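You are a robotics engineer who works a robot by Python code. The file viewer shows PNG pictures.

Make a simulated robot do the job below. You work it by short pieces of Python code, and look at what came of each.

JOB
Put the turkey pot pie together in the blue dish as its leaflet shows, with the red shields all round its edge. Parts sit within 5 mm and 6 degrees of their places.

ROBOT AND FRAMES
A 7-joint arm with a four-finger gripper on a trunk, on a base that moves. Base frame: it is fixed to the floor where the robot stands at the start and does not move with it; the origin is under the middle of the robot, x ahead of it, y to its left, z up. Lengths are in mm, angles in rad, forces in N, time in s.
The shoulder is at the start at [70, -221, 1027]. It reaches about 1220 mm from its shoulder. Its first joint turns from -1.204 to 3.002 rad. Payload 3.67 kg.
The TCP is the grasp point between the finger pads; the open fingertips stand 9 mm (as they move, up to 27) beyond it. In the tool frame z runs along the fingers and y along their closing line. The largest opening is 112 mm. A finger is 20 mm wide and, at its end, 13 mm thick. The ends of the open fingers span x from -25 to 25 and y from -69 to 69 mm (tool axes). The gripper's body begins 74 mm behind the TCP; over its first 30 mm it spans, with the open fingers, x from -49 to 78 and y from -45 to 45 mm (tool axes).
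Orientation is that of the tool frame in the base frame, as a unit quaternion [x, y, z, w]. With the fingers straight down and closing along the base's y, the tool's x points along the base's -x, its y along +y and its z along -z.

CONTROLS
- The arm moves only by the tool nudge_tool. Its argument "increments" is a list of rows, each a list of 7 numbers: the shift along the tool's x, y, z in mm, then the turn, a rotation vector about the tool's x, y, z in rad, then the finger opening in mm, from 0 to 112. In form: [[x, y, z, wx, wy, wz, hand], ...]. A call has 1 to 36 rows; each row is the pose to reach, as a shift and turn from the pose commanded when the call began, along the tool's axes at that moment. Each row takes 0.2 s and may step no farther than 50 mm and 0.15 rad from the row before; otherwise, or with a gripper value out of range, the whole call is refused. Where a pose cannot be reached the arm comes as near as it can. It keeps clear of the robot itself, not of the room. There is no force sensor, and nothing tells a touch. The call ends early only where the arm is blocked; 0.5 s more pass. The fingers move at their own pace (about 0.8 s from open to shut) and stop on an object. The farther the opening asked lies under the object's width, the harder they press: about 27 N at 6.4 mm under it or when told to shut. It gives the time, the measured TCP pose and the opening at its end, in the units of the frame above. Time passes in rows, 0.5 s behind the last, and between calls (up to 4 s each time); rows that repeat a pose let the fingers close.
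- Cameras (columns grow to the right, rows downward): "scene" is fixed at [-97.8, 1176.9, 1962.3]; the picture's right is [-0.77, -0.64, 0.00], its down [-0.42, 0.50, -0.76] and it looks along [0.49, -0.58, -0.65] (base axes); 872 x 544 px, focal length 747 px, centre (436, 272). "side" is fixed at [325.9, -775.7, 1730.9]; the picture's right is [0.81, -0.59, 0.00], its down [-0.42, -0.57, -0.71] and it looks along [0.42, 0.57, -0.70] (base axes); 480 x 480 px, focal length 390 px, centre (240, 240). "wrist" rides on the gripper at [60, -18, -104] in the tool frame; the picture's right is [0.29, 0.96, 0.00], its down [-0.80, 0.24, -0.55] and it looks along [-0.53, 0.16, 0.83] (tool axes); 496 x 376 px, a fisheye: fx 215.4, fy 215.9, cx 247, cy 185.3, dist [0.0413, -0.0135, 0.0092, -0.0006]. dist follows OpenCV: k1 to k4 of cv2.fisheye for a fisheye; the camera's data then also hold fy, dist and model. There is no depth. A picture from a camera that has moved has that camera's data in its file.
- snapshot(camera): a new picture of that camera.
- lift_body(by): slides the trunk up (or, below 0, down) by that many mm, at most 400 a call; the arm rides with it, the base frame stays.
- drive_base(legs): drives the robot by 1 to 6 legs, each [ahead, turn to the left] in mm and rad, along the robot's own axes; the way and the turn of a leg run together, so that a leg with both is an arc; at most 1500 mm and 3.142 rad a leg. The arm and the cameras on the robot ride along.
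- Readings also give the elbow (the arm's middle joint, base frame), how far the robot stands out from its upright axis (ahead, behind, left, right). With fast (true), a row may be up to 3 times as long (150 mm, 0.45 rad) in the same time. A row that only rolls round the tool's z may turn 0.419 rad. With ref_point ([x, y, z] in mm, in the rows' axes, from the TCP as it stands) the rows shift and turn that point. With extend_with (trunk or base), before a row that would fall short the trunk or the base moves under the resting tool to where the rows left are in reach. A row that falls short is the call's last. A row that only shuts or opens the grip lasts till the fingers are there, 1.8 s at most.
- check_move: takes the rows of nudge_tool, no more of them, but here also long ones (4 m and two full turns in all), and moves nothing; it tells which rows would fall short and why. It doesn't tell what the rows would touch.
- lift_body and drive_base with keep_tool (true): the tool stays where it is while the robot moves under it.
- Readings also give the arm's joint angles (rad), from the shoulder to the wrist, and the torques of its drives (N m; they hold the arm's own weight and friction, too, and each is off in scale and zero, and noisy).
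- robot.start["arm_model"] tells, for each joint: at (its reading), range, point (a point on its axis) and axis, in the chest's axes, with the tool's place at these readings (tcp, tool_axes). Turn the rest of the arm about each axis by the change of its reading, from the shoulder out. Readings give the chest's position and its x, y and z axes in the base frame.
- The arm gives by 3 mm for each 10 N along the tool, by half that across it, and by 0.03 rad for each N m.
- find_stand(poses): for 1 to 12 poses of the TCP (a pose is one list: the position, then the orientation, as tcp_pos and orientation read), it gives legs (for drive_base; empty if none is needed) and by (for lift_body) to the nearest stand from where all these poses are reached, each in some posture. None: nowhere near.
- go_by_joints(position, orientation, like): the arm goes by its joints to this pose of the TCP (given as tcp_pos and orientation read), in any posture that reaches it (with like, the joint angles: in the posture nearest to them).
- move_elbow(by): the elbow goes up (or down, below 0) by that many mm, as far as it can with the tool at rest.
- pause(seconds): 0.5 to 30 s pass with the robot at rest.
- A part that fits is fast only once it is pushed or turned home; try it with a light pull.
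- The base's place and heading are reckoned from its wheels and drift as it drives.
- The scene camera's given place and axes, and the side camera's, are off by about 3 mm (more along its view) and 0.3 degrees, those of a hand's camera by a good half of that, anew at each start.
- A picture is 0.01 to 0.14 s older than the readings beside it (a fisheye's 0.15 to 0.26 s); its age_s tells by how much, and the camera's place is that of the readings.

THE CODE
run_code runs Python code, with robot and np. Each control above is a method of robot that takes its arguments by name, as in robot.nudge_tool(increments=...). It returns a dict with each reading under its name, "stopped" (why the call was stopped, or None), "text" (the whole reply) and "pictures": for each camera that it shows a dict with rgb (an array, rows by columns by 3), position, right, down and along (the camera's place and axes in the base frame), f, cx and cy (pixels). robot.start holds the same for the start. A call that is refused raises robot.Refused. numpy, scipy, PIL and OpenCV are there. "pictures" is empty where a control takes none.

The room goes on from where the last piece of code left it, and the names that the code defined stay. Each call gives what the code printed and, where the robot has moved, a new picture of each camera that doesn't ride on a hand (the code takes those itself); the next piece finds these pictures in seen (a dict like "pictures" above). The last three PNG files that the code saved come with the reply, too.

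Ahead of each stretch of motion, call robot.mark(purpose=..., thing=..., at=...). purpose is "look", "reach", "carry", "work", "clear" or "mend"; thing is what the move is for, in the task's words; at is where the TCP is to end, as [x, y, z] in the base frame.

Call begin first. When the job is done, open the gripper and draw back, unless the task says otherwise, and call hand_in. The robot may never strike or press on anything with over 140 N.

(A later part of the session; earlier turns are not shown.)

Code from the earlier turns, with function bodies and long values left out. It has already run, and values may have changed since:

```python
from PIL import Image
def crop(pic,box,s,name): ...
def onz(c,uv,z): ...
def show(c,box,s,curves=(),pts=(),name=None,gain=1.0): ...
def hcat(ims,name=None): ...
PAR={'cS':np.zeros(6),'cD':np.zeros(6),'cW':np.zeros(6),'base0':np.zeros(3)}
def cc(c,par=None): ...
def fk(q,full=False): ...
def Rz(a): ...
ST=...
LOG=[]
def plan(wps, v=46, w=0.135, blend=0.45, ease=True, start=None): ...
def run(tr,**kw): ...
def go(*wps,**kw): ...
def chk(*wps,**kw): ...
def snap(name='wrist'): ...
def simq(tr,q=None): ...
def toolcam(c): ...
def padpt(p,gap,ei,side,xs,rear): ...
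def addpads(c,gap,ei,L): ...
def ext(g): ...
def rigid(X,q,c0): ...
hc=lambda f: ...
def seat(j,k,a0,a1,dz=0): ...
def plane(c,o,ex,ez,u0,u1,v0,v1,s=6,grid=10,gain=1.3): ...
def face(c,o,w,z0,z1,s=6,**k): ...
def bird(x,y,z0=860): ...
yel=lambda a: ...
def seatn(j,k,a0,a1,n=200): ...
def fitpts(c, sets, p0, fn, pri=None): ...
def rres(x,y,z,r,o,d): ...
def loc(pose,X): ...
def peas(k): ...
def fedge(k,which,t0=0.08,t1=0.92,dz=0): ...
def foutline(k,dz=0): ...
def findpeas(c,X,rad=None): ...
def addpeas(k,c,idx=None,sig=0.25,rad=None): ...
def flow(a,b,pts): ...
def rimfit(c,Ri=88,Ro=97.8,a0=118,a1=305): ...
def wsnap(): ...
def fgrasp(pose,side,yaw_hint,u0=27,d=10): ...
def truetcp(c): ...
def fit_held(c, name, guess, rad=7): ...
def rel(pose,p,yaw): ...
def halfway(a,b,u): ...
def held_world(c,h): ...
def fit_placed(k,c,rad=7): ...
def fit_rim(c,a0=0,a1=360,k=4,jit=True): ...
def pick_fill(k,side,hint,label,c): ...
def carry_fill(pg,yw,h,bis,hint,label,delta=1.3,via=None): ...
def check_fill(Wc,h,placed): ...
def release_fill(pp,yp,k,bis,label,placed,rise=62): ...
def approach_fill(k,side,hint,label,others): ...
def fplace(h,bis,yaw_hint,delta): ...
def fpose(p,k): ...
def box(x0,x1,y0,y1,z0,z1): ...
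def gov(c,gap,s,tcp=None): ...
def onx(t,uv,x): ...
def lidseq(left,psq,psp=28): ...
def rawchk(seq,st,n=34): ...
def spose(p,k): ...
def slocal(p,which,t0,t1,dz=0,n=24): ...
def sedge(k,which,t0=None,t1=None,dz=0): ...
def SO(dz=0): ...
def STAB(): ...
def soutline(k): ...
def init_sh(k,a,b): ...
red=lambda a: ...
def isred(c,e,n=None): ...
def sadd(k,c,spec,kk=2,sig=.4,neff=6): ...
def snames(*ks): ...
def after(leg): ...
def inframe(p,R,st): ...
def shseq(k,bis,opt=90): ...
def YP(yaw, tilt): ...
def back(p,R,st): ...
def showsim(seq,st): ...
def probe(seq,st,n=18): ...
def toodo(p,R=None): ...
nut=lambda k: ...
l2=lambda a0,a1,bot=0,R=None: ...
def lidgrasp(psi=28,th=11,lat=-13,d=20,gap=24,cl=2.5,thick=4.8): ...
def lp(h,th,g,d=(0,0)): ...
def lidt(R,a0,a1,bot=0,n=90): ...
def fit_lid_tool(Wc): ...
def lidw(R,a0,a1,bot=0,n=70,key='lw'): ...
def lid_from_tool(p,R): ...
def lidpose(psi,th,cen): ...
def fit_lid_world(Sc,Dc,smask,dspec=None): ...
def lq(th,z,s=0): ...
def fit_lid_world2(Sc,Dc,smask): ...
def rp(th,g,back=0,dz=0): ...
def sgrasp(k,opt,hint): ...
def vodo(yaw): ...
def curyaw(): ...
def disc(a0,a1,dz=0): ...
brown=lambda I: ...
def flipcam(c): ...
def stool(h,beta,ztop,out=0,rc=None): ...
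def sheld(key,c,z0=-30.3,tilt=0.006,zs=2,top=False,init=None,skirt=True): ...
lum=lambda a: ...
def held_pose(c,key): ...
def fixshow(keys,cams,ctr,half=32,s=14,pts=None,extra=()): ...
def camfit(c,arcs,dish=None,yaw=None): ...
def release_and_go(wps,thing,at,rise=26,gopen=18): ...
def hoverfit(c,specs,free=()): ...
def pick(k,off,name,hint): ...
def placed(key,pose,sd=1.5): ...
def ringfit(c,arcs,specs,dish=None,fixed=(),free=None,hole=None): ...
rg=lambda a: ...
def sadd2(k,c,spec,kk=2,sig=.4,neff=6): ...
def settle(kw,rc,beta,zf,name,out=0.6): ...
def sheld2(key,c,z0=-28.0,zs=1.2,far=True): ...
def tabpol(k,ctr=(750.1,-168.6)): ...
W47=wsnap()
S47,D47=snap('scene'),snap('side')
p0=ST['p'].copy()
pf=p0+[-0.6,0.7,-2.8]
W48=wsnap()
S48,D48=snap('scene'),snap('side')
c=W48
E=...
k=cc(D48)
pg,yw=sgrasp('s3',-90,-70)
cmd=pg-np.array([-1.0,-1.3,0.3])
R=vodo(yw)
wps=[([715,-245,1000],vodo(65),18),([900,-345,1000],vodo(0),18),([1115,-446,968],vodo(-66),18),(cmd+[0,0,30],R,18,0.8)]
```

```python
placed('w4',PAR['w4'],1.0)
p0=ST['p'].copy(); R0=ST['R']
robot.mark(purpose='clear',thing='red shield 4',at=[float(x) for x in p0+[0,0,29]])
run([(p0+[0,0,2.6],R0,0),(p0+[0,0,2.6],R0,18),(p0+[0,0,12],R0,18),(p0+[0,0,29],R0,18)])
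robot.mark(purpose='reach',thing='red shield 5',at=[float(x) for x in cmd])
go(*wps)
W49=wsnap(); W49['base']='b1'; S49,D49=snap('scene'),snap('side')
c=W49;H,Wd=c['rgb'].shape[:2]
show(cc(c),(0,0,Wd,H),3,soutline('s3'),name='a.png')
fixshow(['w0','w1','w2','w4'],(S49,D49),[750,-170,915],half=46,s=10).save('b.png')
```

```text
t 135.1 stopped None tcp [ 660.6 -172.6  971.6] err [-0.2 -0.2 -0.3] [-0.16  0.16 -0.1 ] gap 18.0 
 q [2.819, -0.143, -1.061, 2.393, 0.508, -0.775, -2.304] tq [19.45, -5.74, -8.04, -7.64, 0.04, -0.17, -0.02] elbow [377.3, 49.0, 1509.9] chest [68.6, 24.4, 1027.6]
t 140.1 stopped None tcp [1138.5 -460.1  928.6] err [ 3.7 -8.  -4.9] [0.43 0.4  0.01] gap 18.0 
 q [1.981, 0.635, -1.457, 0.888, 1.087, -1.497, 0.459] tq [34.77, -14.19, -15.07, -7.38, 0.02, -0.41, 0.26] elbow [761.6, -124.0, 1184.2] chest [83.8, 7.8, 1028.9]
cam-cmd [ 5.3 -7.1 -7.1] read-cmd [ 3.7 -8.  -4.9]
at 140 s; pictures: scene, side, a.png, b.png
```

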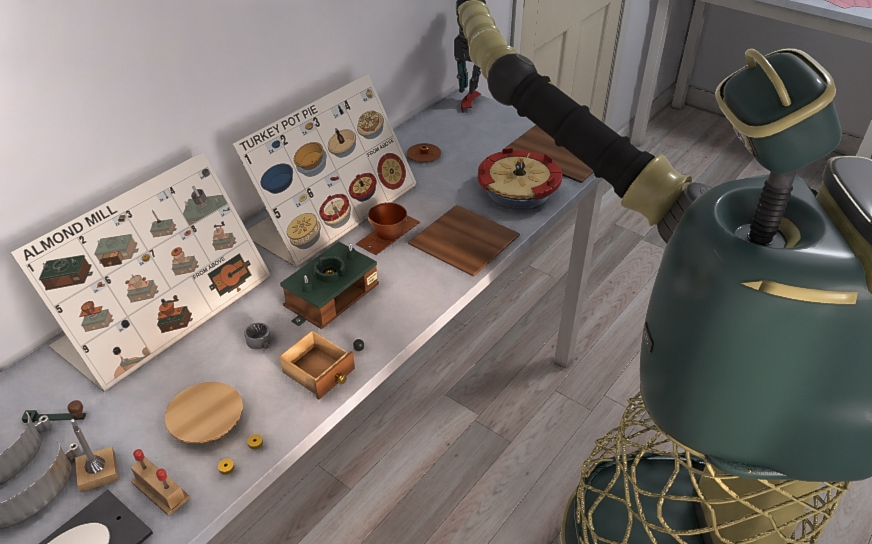

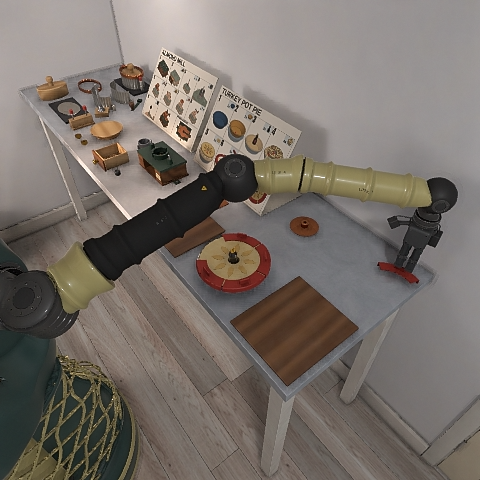

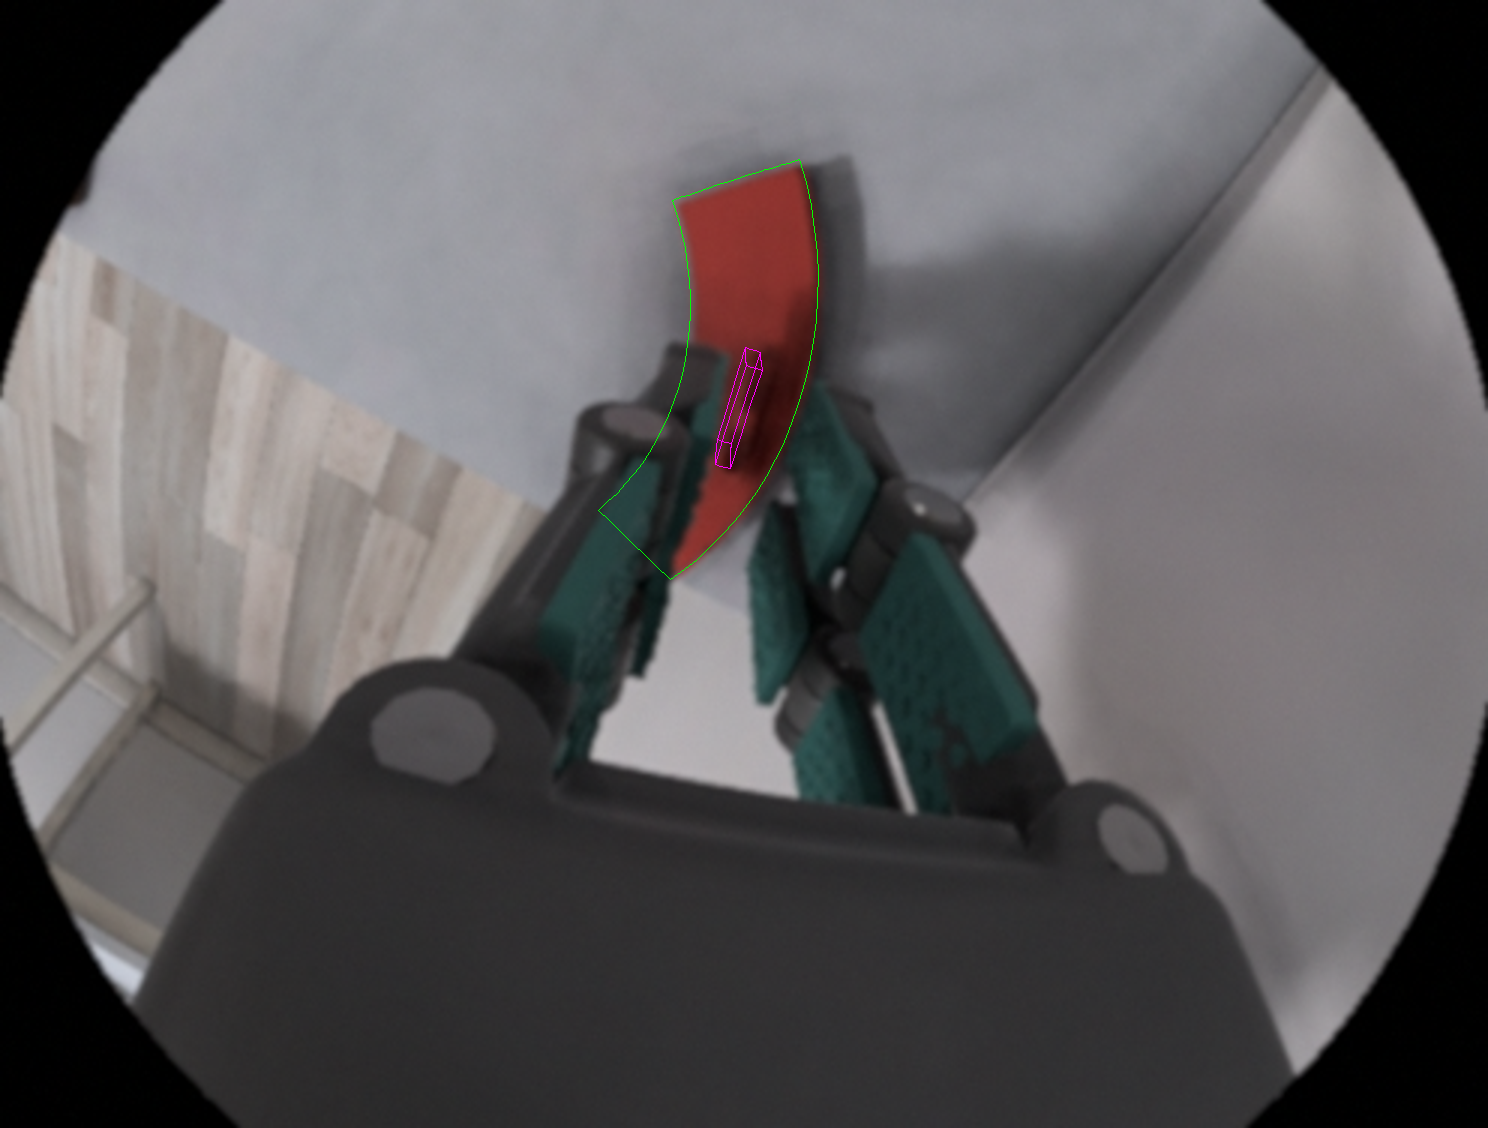

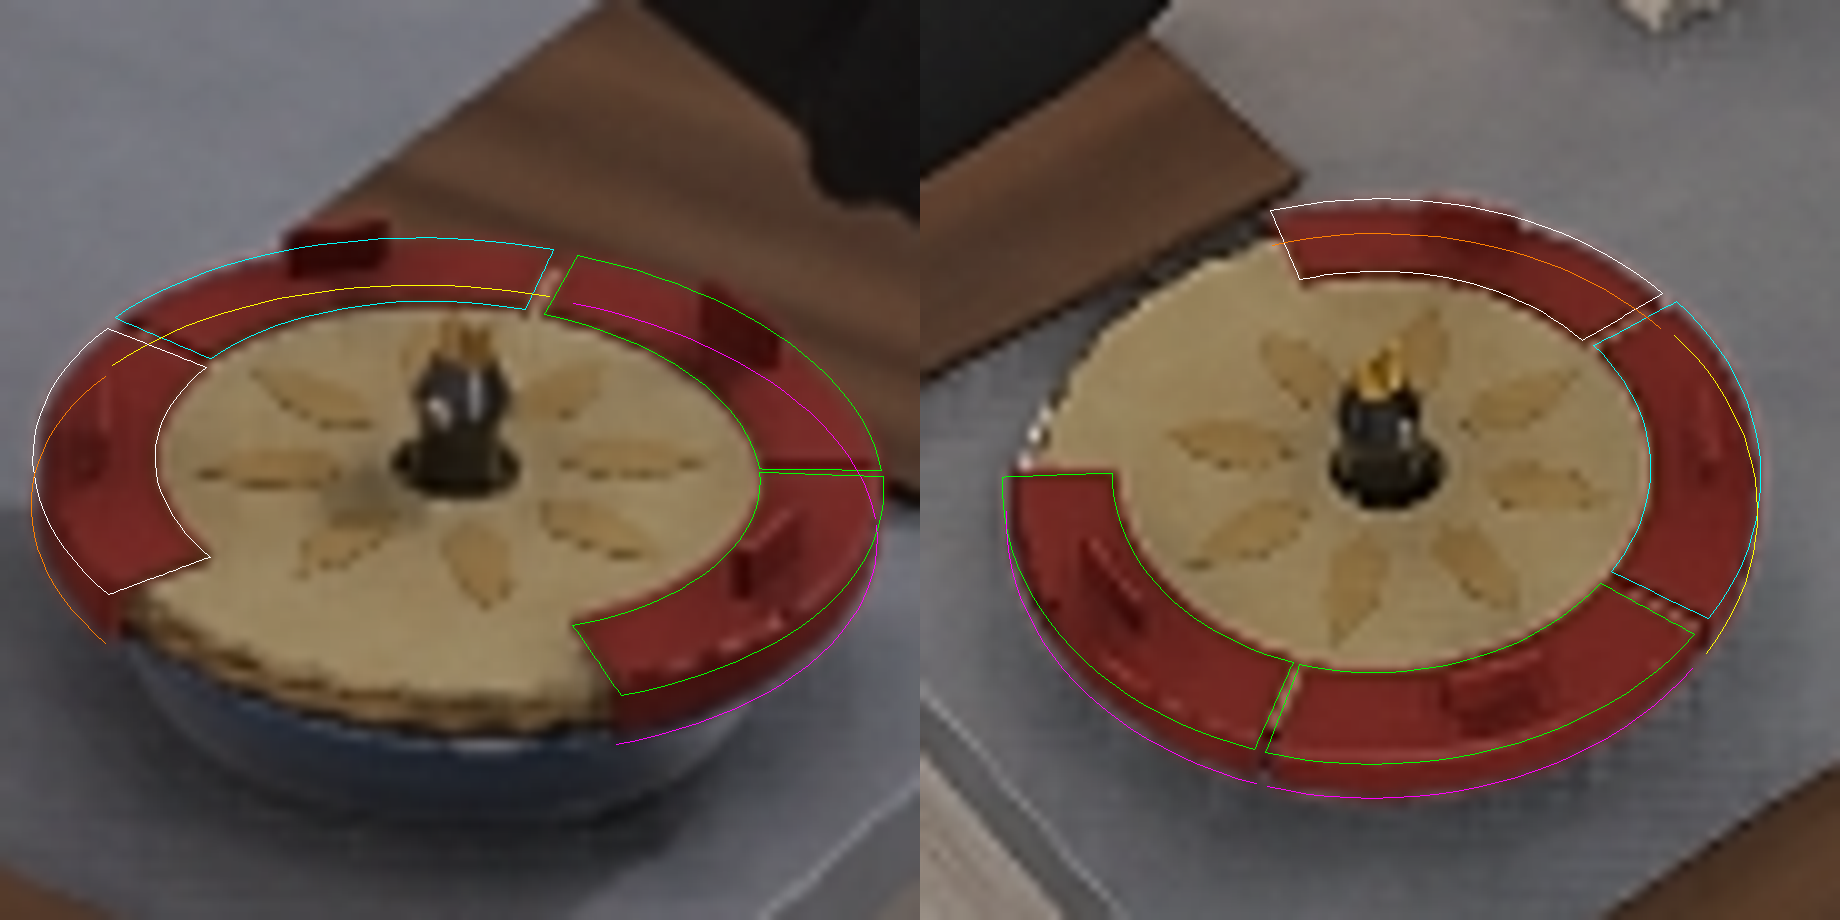

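```python
print(ST['r']['text'])
print([ (l['clock'],l['chest position'],np.round(l['chest axes'][2],4).tolist()) for l in LOG[-8:]])
r=robot.snapshot(camera='wrist'); print(r['text'][:1500])
c=W49
E,off=hoverfit(c,[('s3',[('o',.05,.95),('i',.74,.97),('+',.15,.85)])],free=('s3',))
hcat([crop(S48,(560,330,872,544),3) if False else Image.fromarray(S48['rgb']).crop((560,0,872,544)).resize((624,1088)),Image.fromarray(S49['rgb']).crop((560,0,872,544)).resize((624,1088))]).save('a.png')
```

```text
clock: 140.1
tcp_pos: [1138.5, -460.1, 928.6]
orientation: [0.585, 0.811, 0.001, -0.005]
finger_gap: 18.0
joint angles: [1.981, 0.635, -1.457, 0.888, 1.087, -1.497, 0.459]
joint torques: [34.77, -14.19, -15.07, -7.38, 0.02, -0.41, 0.26]
elbow: [761.6, -124.0, 1184.2]
joints allow a turn about the tool's z of: [2.443, -3.665]
trunk travel left (down, up): [-475.0, 365.0]
robot x, y, heading: [64.8, 22.4, 0.696]
stands out: [558.0, 280.0, 300.0, 1112.0]
chest position: [83.8, 7.8, 1028.9]
chest axes: [[0.7657, 0.6432, -0.0003], [-0.643, 0.7655, 0.0225], [0.0147, -0.017, 0.9997]]
[(125.1, [69.7, 24.8, 1026.6], [0.0006, -0.0003, 1.0]), (127.7, [69.5, 24.8, 1027.1], [0.0004, -0.0003, 1.0]), (129.2, [69.4, 25.0, 1027.1], [0.0003, -0.0001, 1.0]), (132.4, [69.4, 24.9, 1027.1], [0.0004, -0.0002, 1.0]), (133.2, [69.2, 24.9, 1027.1], [0.0, -0.0001, 1.0]), (133.6, [68.3, 25.1, 1026.8], [-0.0004, -0.0001, 1.0]), (135.1, [68.6, 24.4, 1027.6], [0.0006, -0.0002, 1.0]), (140.1, [83.8, 7.8, 1028.9], [0.0147, -0.017, 0.9997])]
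taken
true [1137.34 -458.85  928.55] true-cmd [ 2.59 -6.76 -4.96] [0.874 0.988 0.976 0.005 0.005 0.005] [ 0.007  0.007 -0.002]
[('s3o0.05', -0.0, 0.39), ('s3i0.74', 0.01, 0.09), ('s3+0.15', -0.0, 0.06)]
[array([1047.5 , -481.75,   18.25])]
at 140 s; pictures: a.png
```

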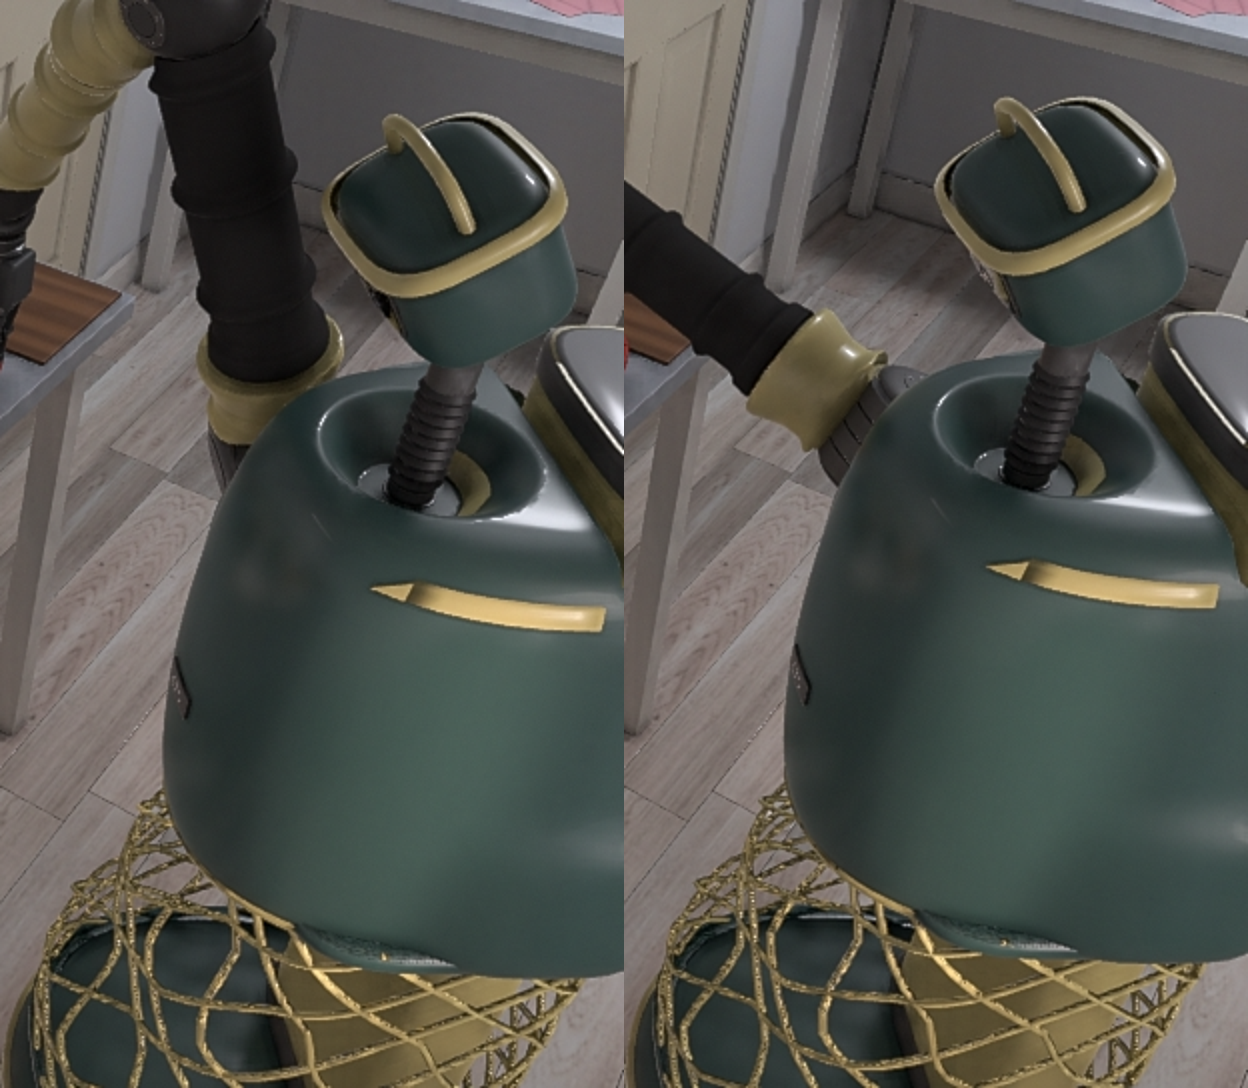

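```python
r=ST['r']; cp=np.array(r['chest position']); CA=np.array(r['chest axes']).T
loc_=CA.T@(np.array(r['tcp_pos'])-cp)
r0=LOG[-2]; cp0=np.array(r0['chest position']); CA0=np.array(r0['chest axes']).T
pn=CA0@loc_+cp0; print('if upright',pn.round(1),'cmd',ST['p'].round(1),'now',r['tcp_pos'])
d=np.array(r['tcp_pos'])-pn; print('lean shift',d.round(1),'share left',((np.array(r['tcp_pos'])-ST['p'])@d/(d@d)).round(2))
k=cc(D49); show(k,(0,230,180,480),5,name='a.png',gain=1.6)
show(cc(D48),(0,230,180,480),5,name='b.png',gain=1.6)
```

```text
if upright [1124.6 -444.8  950.1] cmd [1134.8 -452.1  933.5] now [1138.5, -460.1, 928.6]
lean shift [ 13.9 -15.3 -21.5] share left 0.31
at 140 s; pictures: a.png, b.png
```

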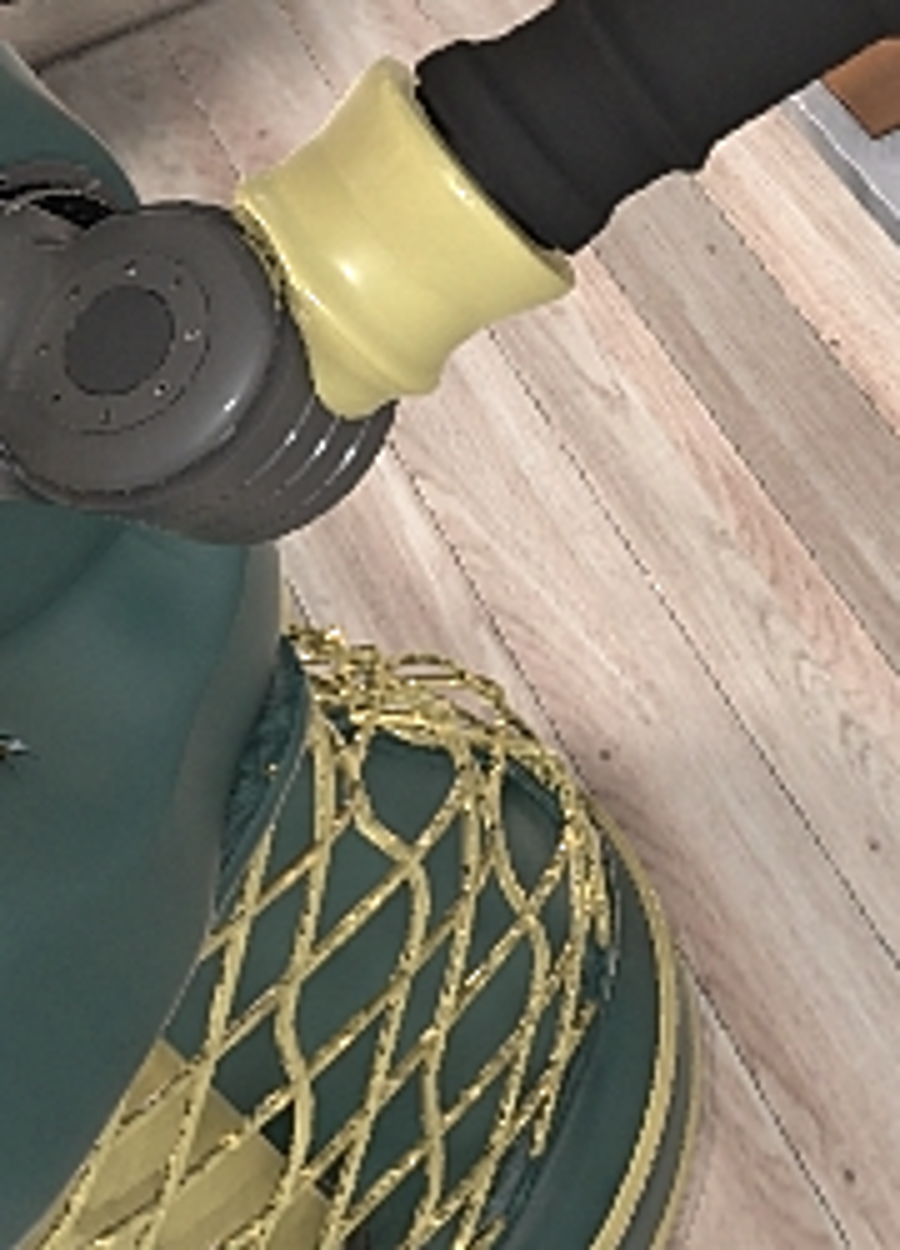

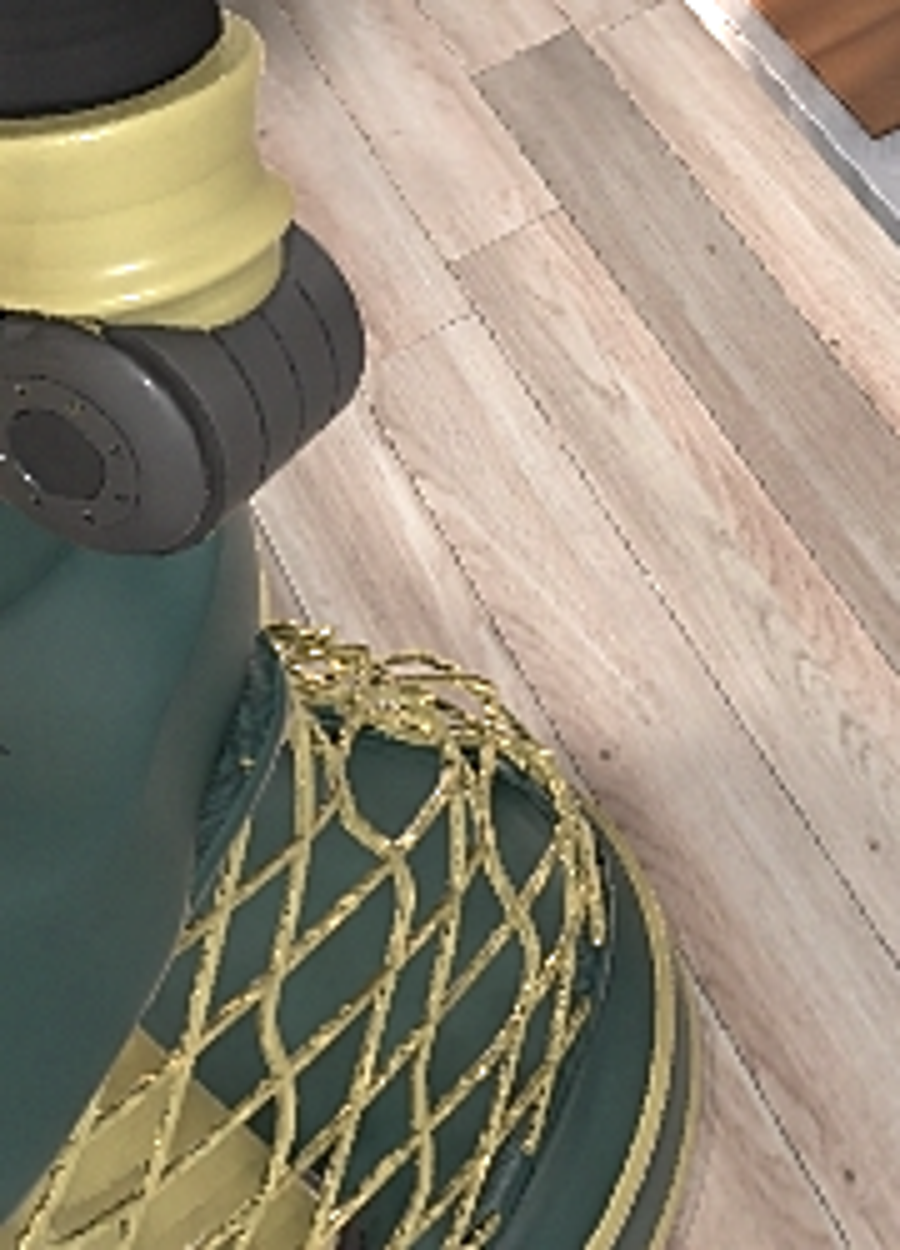

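```python
p0=ST['p'].copy(); R=ST['R']; pf=p0+[0,0,-8]
robot.mark(purpose='reach',thing='red shield 5',at=[float(x) for x in cmd])
run([(p0+[0,0,-3],R,18),(pf,R,18)])
print(ST['r']['chest axes'][2])
W50=wsnap(); W50['base']='b1'
c=W50
E,off=hoverfit(c,[('s3',[('o',.05,.95),('i',.74,.97),('+',.15,.85)])],free=('s3',))
show(cc(c),(150,20,350,240),5,soutline('s3'),E,name='a.png')
```

```text
t 141.8 stopped None tcp [1137.5 -457.3  920.8] err [ 2.7 -5.2 -4.7] [0.04 0.25 0.01] gap 18.0 
 q [1.963, 0.658, -1.435, 0.862, 1.087, -1.489, 0.468] tq [35.95, -15.41, -15.48, -5.0, 0.1, -0.05, 0.14] elbow [763.2, -133.7, 1171.7] chest [76.6, 15.0, 1027.7]
[0.0083, -0.0093, 0.9999]
cam-cmd [ 2.5 -4.9 -6.1] read-cmd [ 2.7 -5.2 -4.7]
true [1136.85 -456.64  921.33] true-cmd [ 2.09 -4.56 -4.17] [0.85  0.946 0.913 0.005 0.005 0.005] [ 0.002  0.004 -0.001]
[('s3o0.05', -0.02, 0.29), ('s3i0.74', 0.02, 0.07), ('s3+0.15', -0.01, 0.05)]
[array([1047.5 , -481.82,   18.36])]
at 142 s; pictures: scene, side, a.png
```

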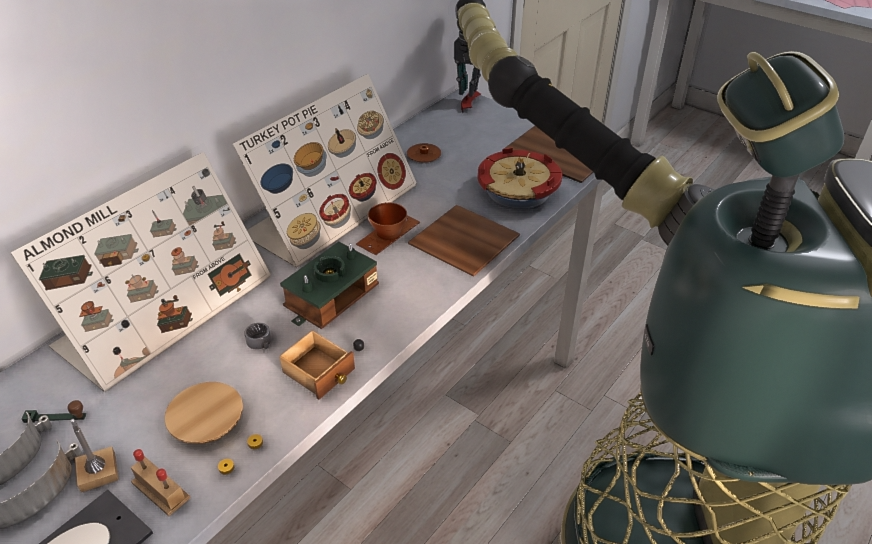

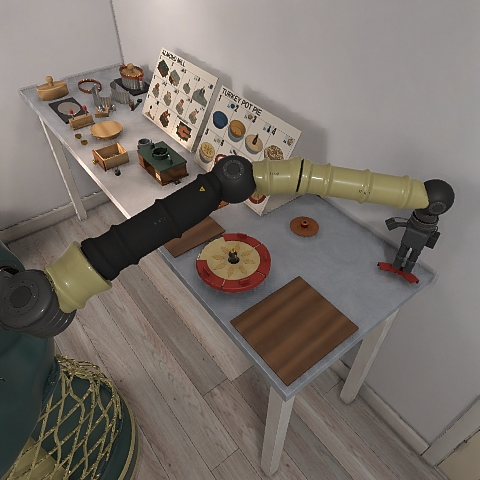

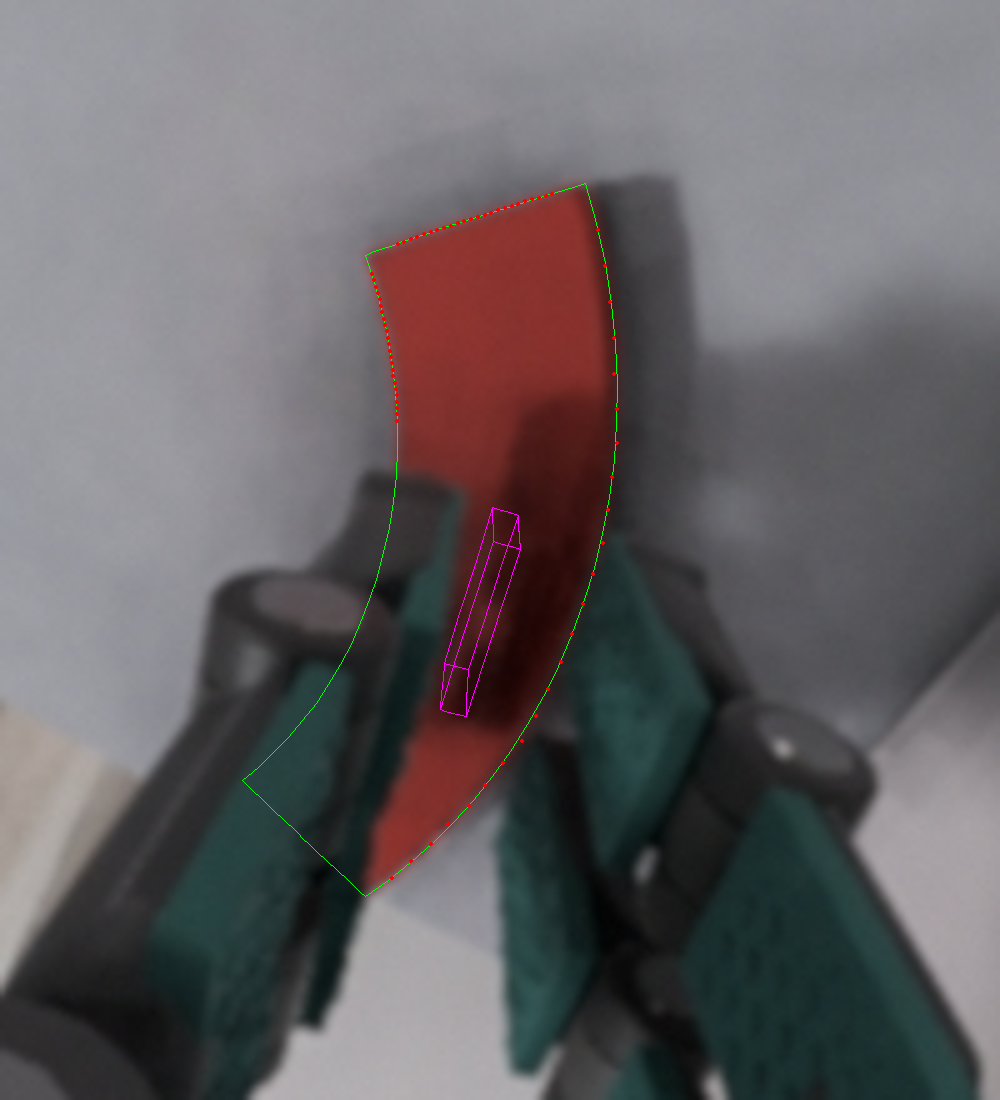

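```python
for i in range(3):
    r=robot.pause(seconds=0.7); LOG.append(r); ST['r']=r
    print(r['clock'],r['chest position'],r['chest axes'][2],(np.array(r['tcp_pos'])-ST['p']).round(1),r['joint angles'],r['stopped'])
```

```text
142.6 [82.2, 11.9, 1029.5] [0.0119, -0.0136, 0.9998] [ 0.4 -1.6 -2.5] [1.977, 0.628, -1.447, 0.906, 1.086, -1.478, 0.454] None
143.2 [78.3, 15.2, 1028.4] [0.0087, -0.0098, 0.9999] [ 0.3 -2.  -2.5] [1.969, 0.642, -1.442, 0.883, 1.086, -1.485, 0.461] None
143.9 [78.9, 13.2, 1029.6] [0.0096, -0.0109, 0.9999] [ 1.7 -3.1 -2.8] [1.969, 0.644, -1.44, 0.883, 1.087, -1.484, 0.461] None
at 144 s; pictures: scene, side
```

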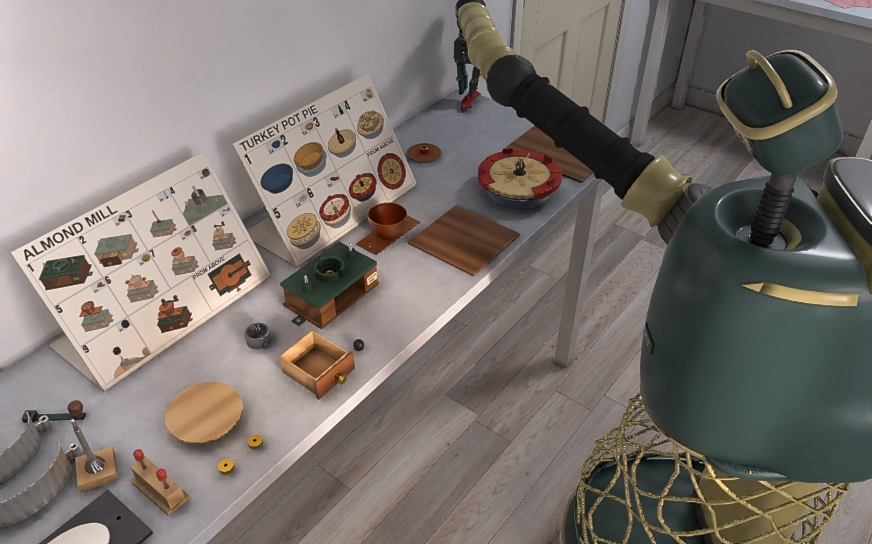

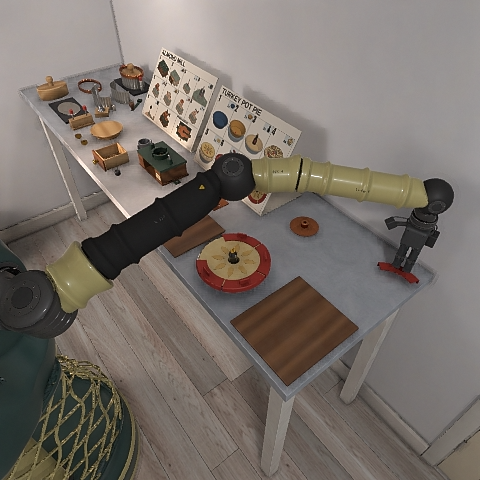

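```python
W51=wsnap(); W51['base']='b1'; c=W51
E,off=hoverfit(c,[('s3',[('o',.05,.95),('i',.74,.97),('+',.15,.85)])],free=('s3',))
off=(off+np.array([0.2,-1.7,-2.1]))/2; print(off); assert np.abs(off).max()<5
pg,yw=sgrasp('s3',-90,-70); cmd=pg-off+[0,0,0.7]; R=ST['R']; p0=ST['p'].copy(); print(cmd)
robot.mark(purpose='reach',thing='red shield 5',at=[float(x) for x in cmd])
us=[.12,.36,.64,.88,1]
r=run([(p0+(cmd-p0)*np.array([min(1,2*u),min(1,2*u),u]),R,18) for u in us]+[(cmd,R,0)]); print(r['chest axes'][2])
W52=wsnap(); W52['base']='b1'
fc,e=sheld2('h3',W52,z0=-30.5,zs=2)
show(cc(fc),(150,20,350,240),5,soutline('h3'),e,name='a.png',gain=1.3)
```

```text
cam-cmd [ 2.7 -2.4 -3.5] read-cmd [ 1.7 -3.1 -2.8]
true [1136.57 -455.66  922.78] true-cmd [ 1.82 -3.57 -2.73] [0.855 0.956 0.934 0.005 0.005 0.005] [ 0.     0.001 -0.003]
[('s3o0.05', 0.01, 0.39), ('s3i0.74', -0.01, 0.07), ('s3+0.15', -0.02, 0.05)]
[array([1047.46, -481.71,   18.35])]
[ 1.011 -2.636 -2.415]
[1132.724 -450.455  906.92 ]
t 146.6 stopped None tcp [1131.  -449.6  908.6] err [-1.7  0.9  1.7] [-0.03  0.16 -0.09] gap 5.3 
 q [1.963, 0.623, -1.421, 0.93, 1.084, -1.456, 0.445] tq [35.75, -14.63, -16.29, -5.04, -0.06, -0.18, 0.06] elbow [766.3, -113.6, 1177.4] chest [79.0, 13.1, 1029.6]
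[0.0098, -0.011, 0.9999]
cam-cmd [-1.7  1.1  1.5] read-cmd [-1.7  0.9  1.7]
h3 [  0.122 -91.75  -30.54   90.322   0.     -0.   ] sd [0.548 0.256 0.767 0.372 0.006 0.006] tab [ -0.39  -0.85 -30.53]
[('h3o0.73', -0.01, 0.14), ('h3i0.72', -0.02, 0.11), ('h3+0.12', -0.02, 0.12)]
at 147 s; pictures: scene, side, a.png
```

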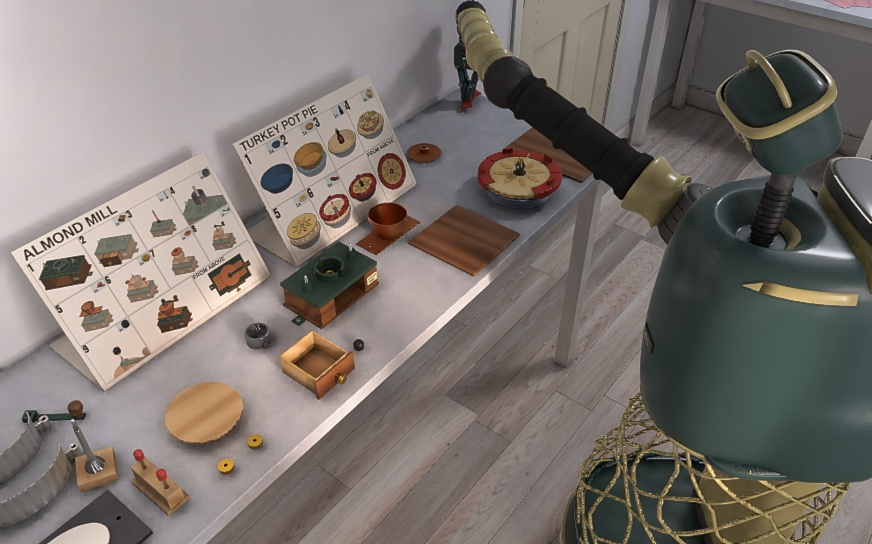

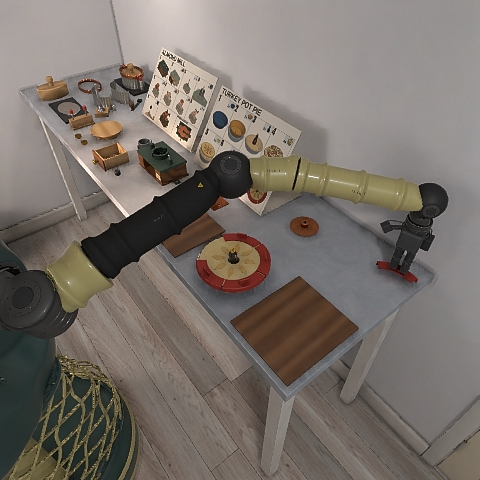

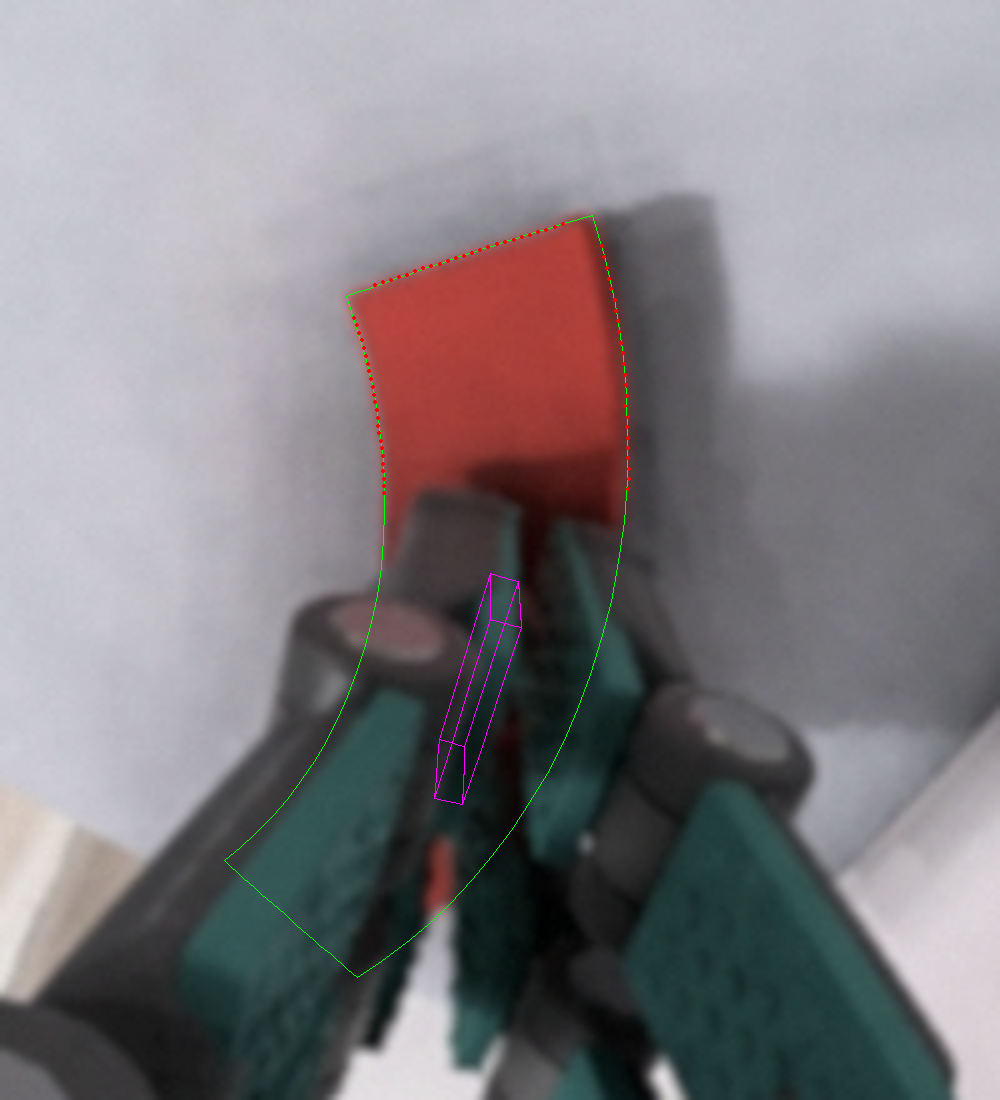

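```python
p,yw=stool(PAR['h3'],109.7,917,out=2.0,rc=np.array([750.3,-168.4])); p[2]=969; p[:2]-=[-1.2,0]; print(p,yw)
p0=ST['p'].copy()
wps=[(p0+[-8,4,45],ST['R'],0,0.5),([1050,-380,985],vodo(-55),0,0.65),([845,-100,1002],vodo(-2),0),([748,-66,992],vodo(15),0,0.9),(p,vodo(yw),0,0.6)]
tr=plan(wps); print(chk(*wps)); Q=simq(tr); print(Q[::3].round(2),Q[-1].round(2))
assert Q[:,0].max()<2.93 and Q[:,3].max()<2.48 and Q[:,1].min()>-0.38
robot.mark(purpose='carry',thing='red shield 5',at=[float(p[0]),float(p[1]),947.0])
r=run(tr); print(r['chest axes'][2])
W53=wsnap(); W53['base']='b1'; S53,D53=snap('scene'),snap('side')
c=W53; fc,e=sheld2('h3',c,z0=-30.5,zs=1.5)
PAR['w3']=held_pose(c,'h3'); print('w3',PAR['w3'].round(3))
show(cc(c),(10,0,370,290),5,[lidw(98.3,0,360)(PAR),lidw(16.3,0,360)(PAR)]+[soutline(k)[0] for k in('w0','w1','w2','w4','w3')],e,name='a.png')
```

```text
[720.269 -80.005 969.   ] 19.37751937931742
18 rows: every row is in reach
None
[[ 1.88  0.61 -1.54  0.93  1.24 -1.54  2.01  0.03]
 [ 1.94  0.49 -1.58  1.11  1.21 -1.56  1.82  0.01]
 [ 1.98  0.27 -1.58  1.43  1.17 -1.52  1.44  0.01]
 [ 2.02  0.01 -1.55  1.73  1.13 -1.46  1.05  0.01]
 [ 2.07 -0.26 -1.5   1.96  1.1  -1.43  0.74  0.01]
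 [ 2.46 -0.39 -1.14  2.21  0.87 -1.11  0.58  0.  ]] [ 2.49 -0.39 -1.11  2.3   0.88 -1.04  0.44  0.  ]
Traceback (most recent call last):
  File "code106", line 5, in <module>
    assert Q[:,0].max()<2.93 and Q[:,3].max()<2.48 and Q[:,1].min()>-0.38
           ^^^^^^^^^^^^^^^^^^^^^^^^^^^^^^^^^^^^^^^^^^^^^^^^^^^^^^^^^^^^^^
AssertionError
at 147 s; pictures: scene, side
```

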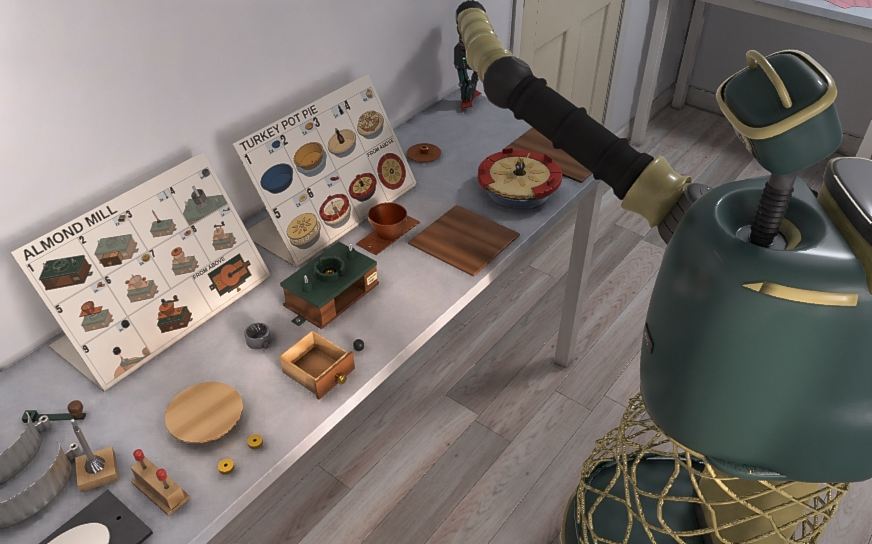

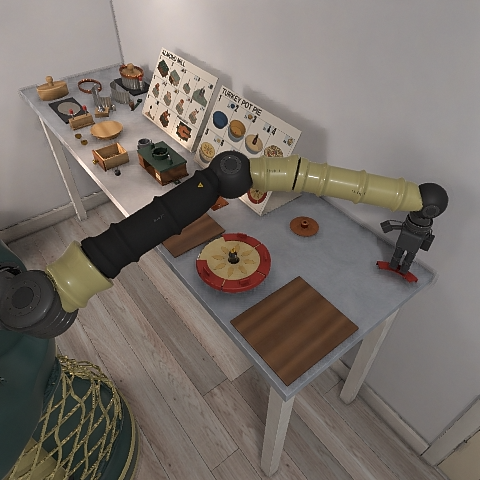

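```python
R0=np.array(robot.start['arm_model']['tool_axes']).T; u_,_,v_=np.linalg.svd(R0); R0=u_@v_
Q=simq(tr); cpn=np.array(LOG[-9]['chest position']) if False else np.array([69.2,24.8,1027]); CAn=Rz(np.degrees(0.698))
for q,t_ in list(zip(Q,tr))[::2]+[(Q[-1],tr[-1])]:
    pts=fk(q[:7],True)[2]; print(t_[0].round(0),q.round(2),'elbow',(CAn@pts[3]+cpn).round(0))
```

```text
[1131. -449.  918.] [ 1.97  0.62 -1.43  0.93  1.08 -1.46  0.45  0.06] elbow [ 763. -115. 1180.]
[1113. -436.  956.] [ 2.03  0.56 -1.47  1.    1.06 -1.48  0.38  0.  ] elbow [ 754.  -92. 1208.]
[1072. -399.  975.] [ 2.07  0.43 -1.47  1.21  1.03 -1.44  0.15  0.01] elbow [ 734.  -33. 1244.]
[1023. -343.  987.] [ 2.12  0.28 -1.46  1.43  1.   -1.39 -0.09  0.01] elbow [ 702.   33. 1279.]
[ 970. -270.  992.] [ 2.17  0.11 -1.42  1.64  0.98 -1.33 -0.34  0.01] elbow [ 652.  104. 1310.]
[ 915. -196.  996.] [ 2.22 -0.06 -1.37  1.82  0.96 -1.28 -0.55  0.01] elbow [ 591.  166. 1335.]
[ 860. -124. 1000.] [ 2.27 -0.22 -1.3   1.96  0.95 -1.25 -0.74  0.01] elbow [ 519.  218. 1353.]
[791. -81. 996.] [ 2.35 -0.36 -1.24  2.13  0.93 -1.2  -0.96  0.  ] elbow [ 447.  249. 1369.]
[730. -75. 977.] [ 2.47 -0.4  -1.13  2.27  0.89 -1.08 -1.13  0.16] elbow [ 398.  237. 1402.]
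[720. -80. 969.] [ 2.48 -0.4  -1.12  2.3   0.9  -1.06 -1.17  0.  ] elbow [ 397.  234. 1405.]
at 147 s; pictures: none, as the robot has not moved
```

```python
robot.mark(purpose='carry',thing='red shield 5',at=[float(p[0]),float(p[1]),947.0])
r=run(tr); print(r['chest axes'][2])
W53=wsnap(); W53['base']='b1'; S53,D53=snap('scene'),snap('side')
c=W53; fc,e=sheld2('h3',c,z0=-30.5,zs=1.5)
PAR['w3']=held_pose(c,'h3'); print('w3',PAR['w3'].round(3))
show(cc(c),(10,0,370,290),5,[lidw(98.3,0,360)(PAR),lidw(16.3,0,360)(PAR)]+[soutline(k)[0] for k in('w0','w1','w2','w4','w3')],e,name='a.png')
```

```text
t 151.9 stopped None tcp [718.1 -79.  969.4] err [-2.2  1.   0.4] [-0.28  0.3  -0.02] gap 5.3 
 q [2.742, -0.194, -0.881, 2.285, 0.59, -0.831, -0.881] tq [24.97, -2.37, -8.91, -8.44, 0.16, -0.08, -0.02] elbow [390.9, 98.0, 1492.2] chest [69.9, 24.3, 1027.0]
[0.0005, -0.0002, 1.0]
cam-cmd [-0.3  1.2 -0.4] read-cmd [-2.2  1.   0.4]
h3 [  0.118 -91.687 -31.508  90.422  -0.001  -0.001] sd [0.553 0.258 0.731 0.378 0.006 0.006] tab [ -0.55  -0.79 -31.62]
[('h3o0.73', -0.05, 0.14), ('h3i0.72', 0.02, 0.09), ('h3+0.12', -0.02, 0.26)]
w3 [ 749.065 -164.393  937.742  109.764   -0.005    0.003]
at 152 s; pictures: scene, side, a.png
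```

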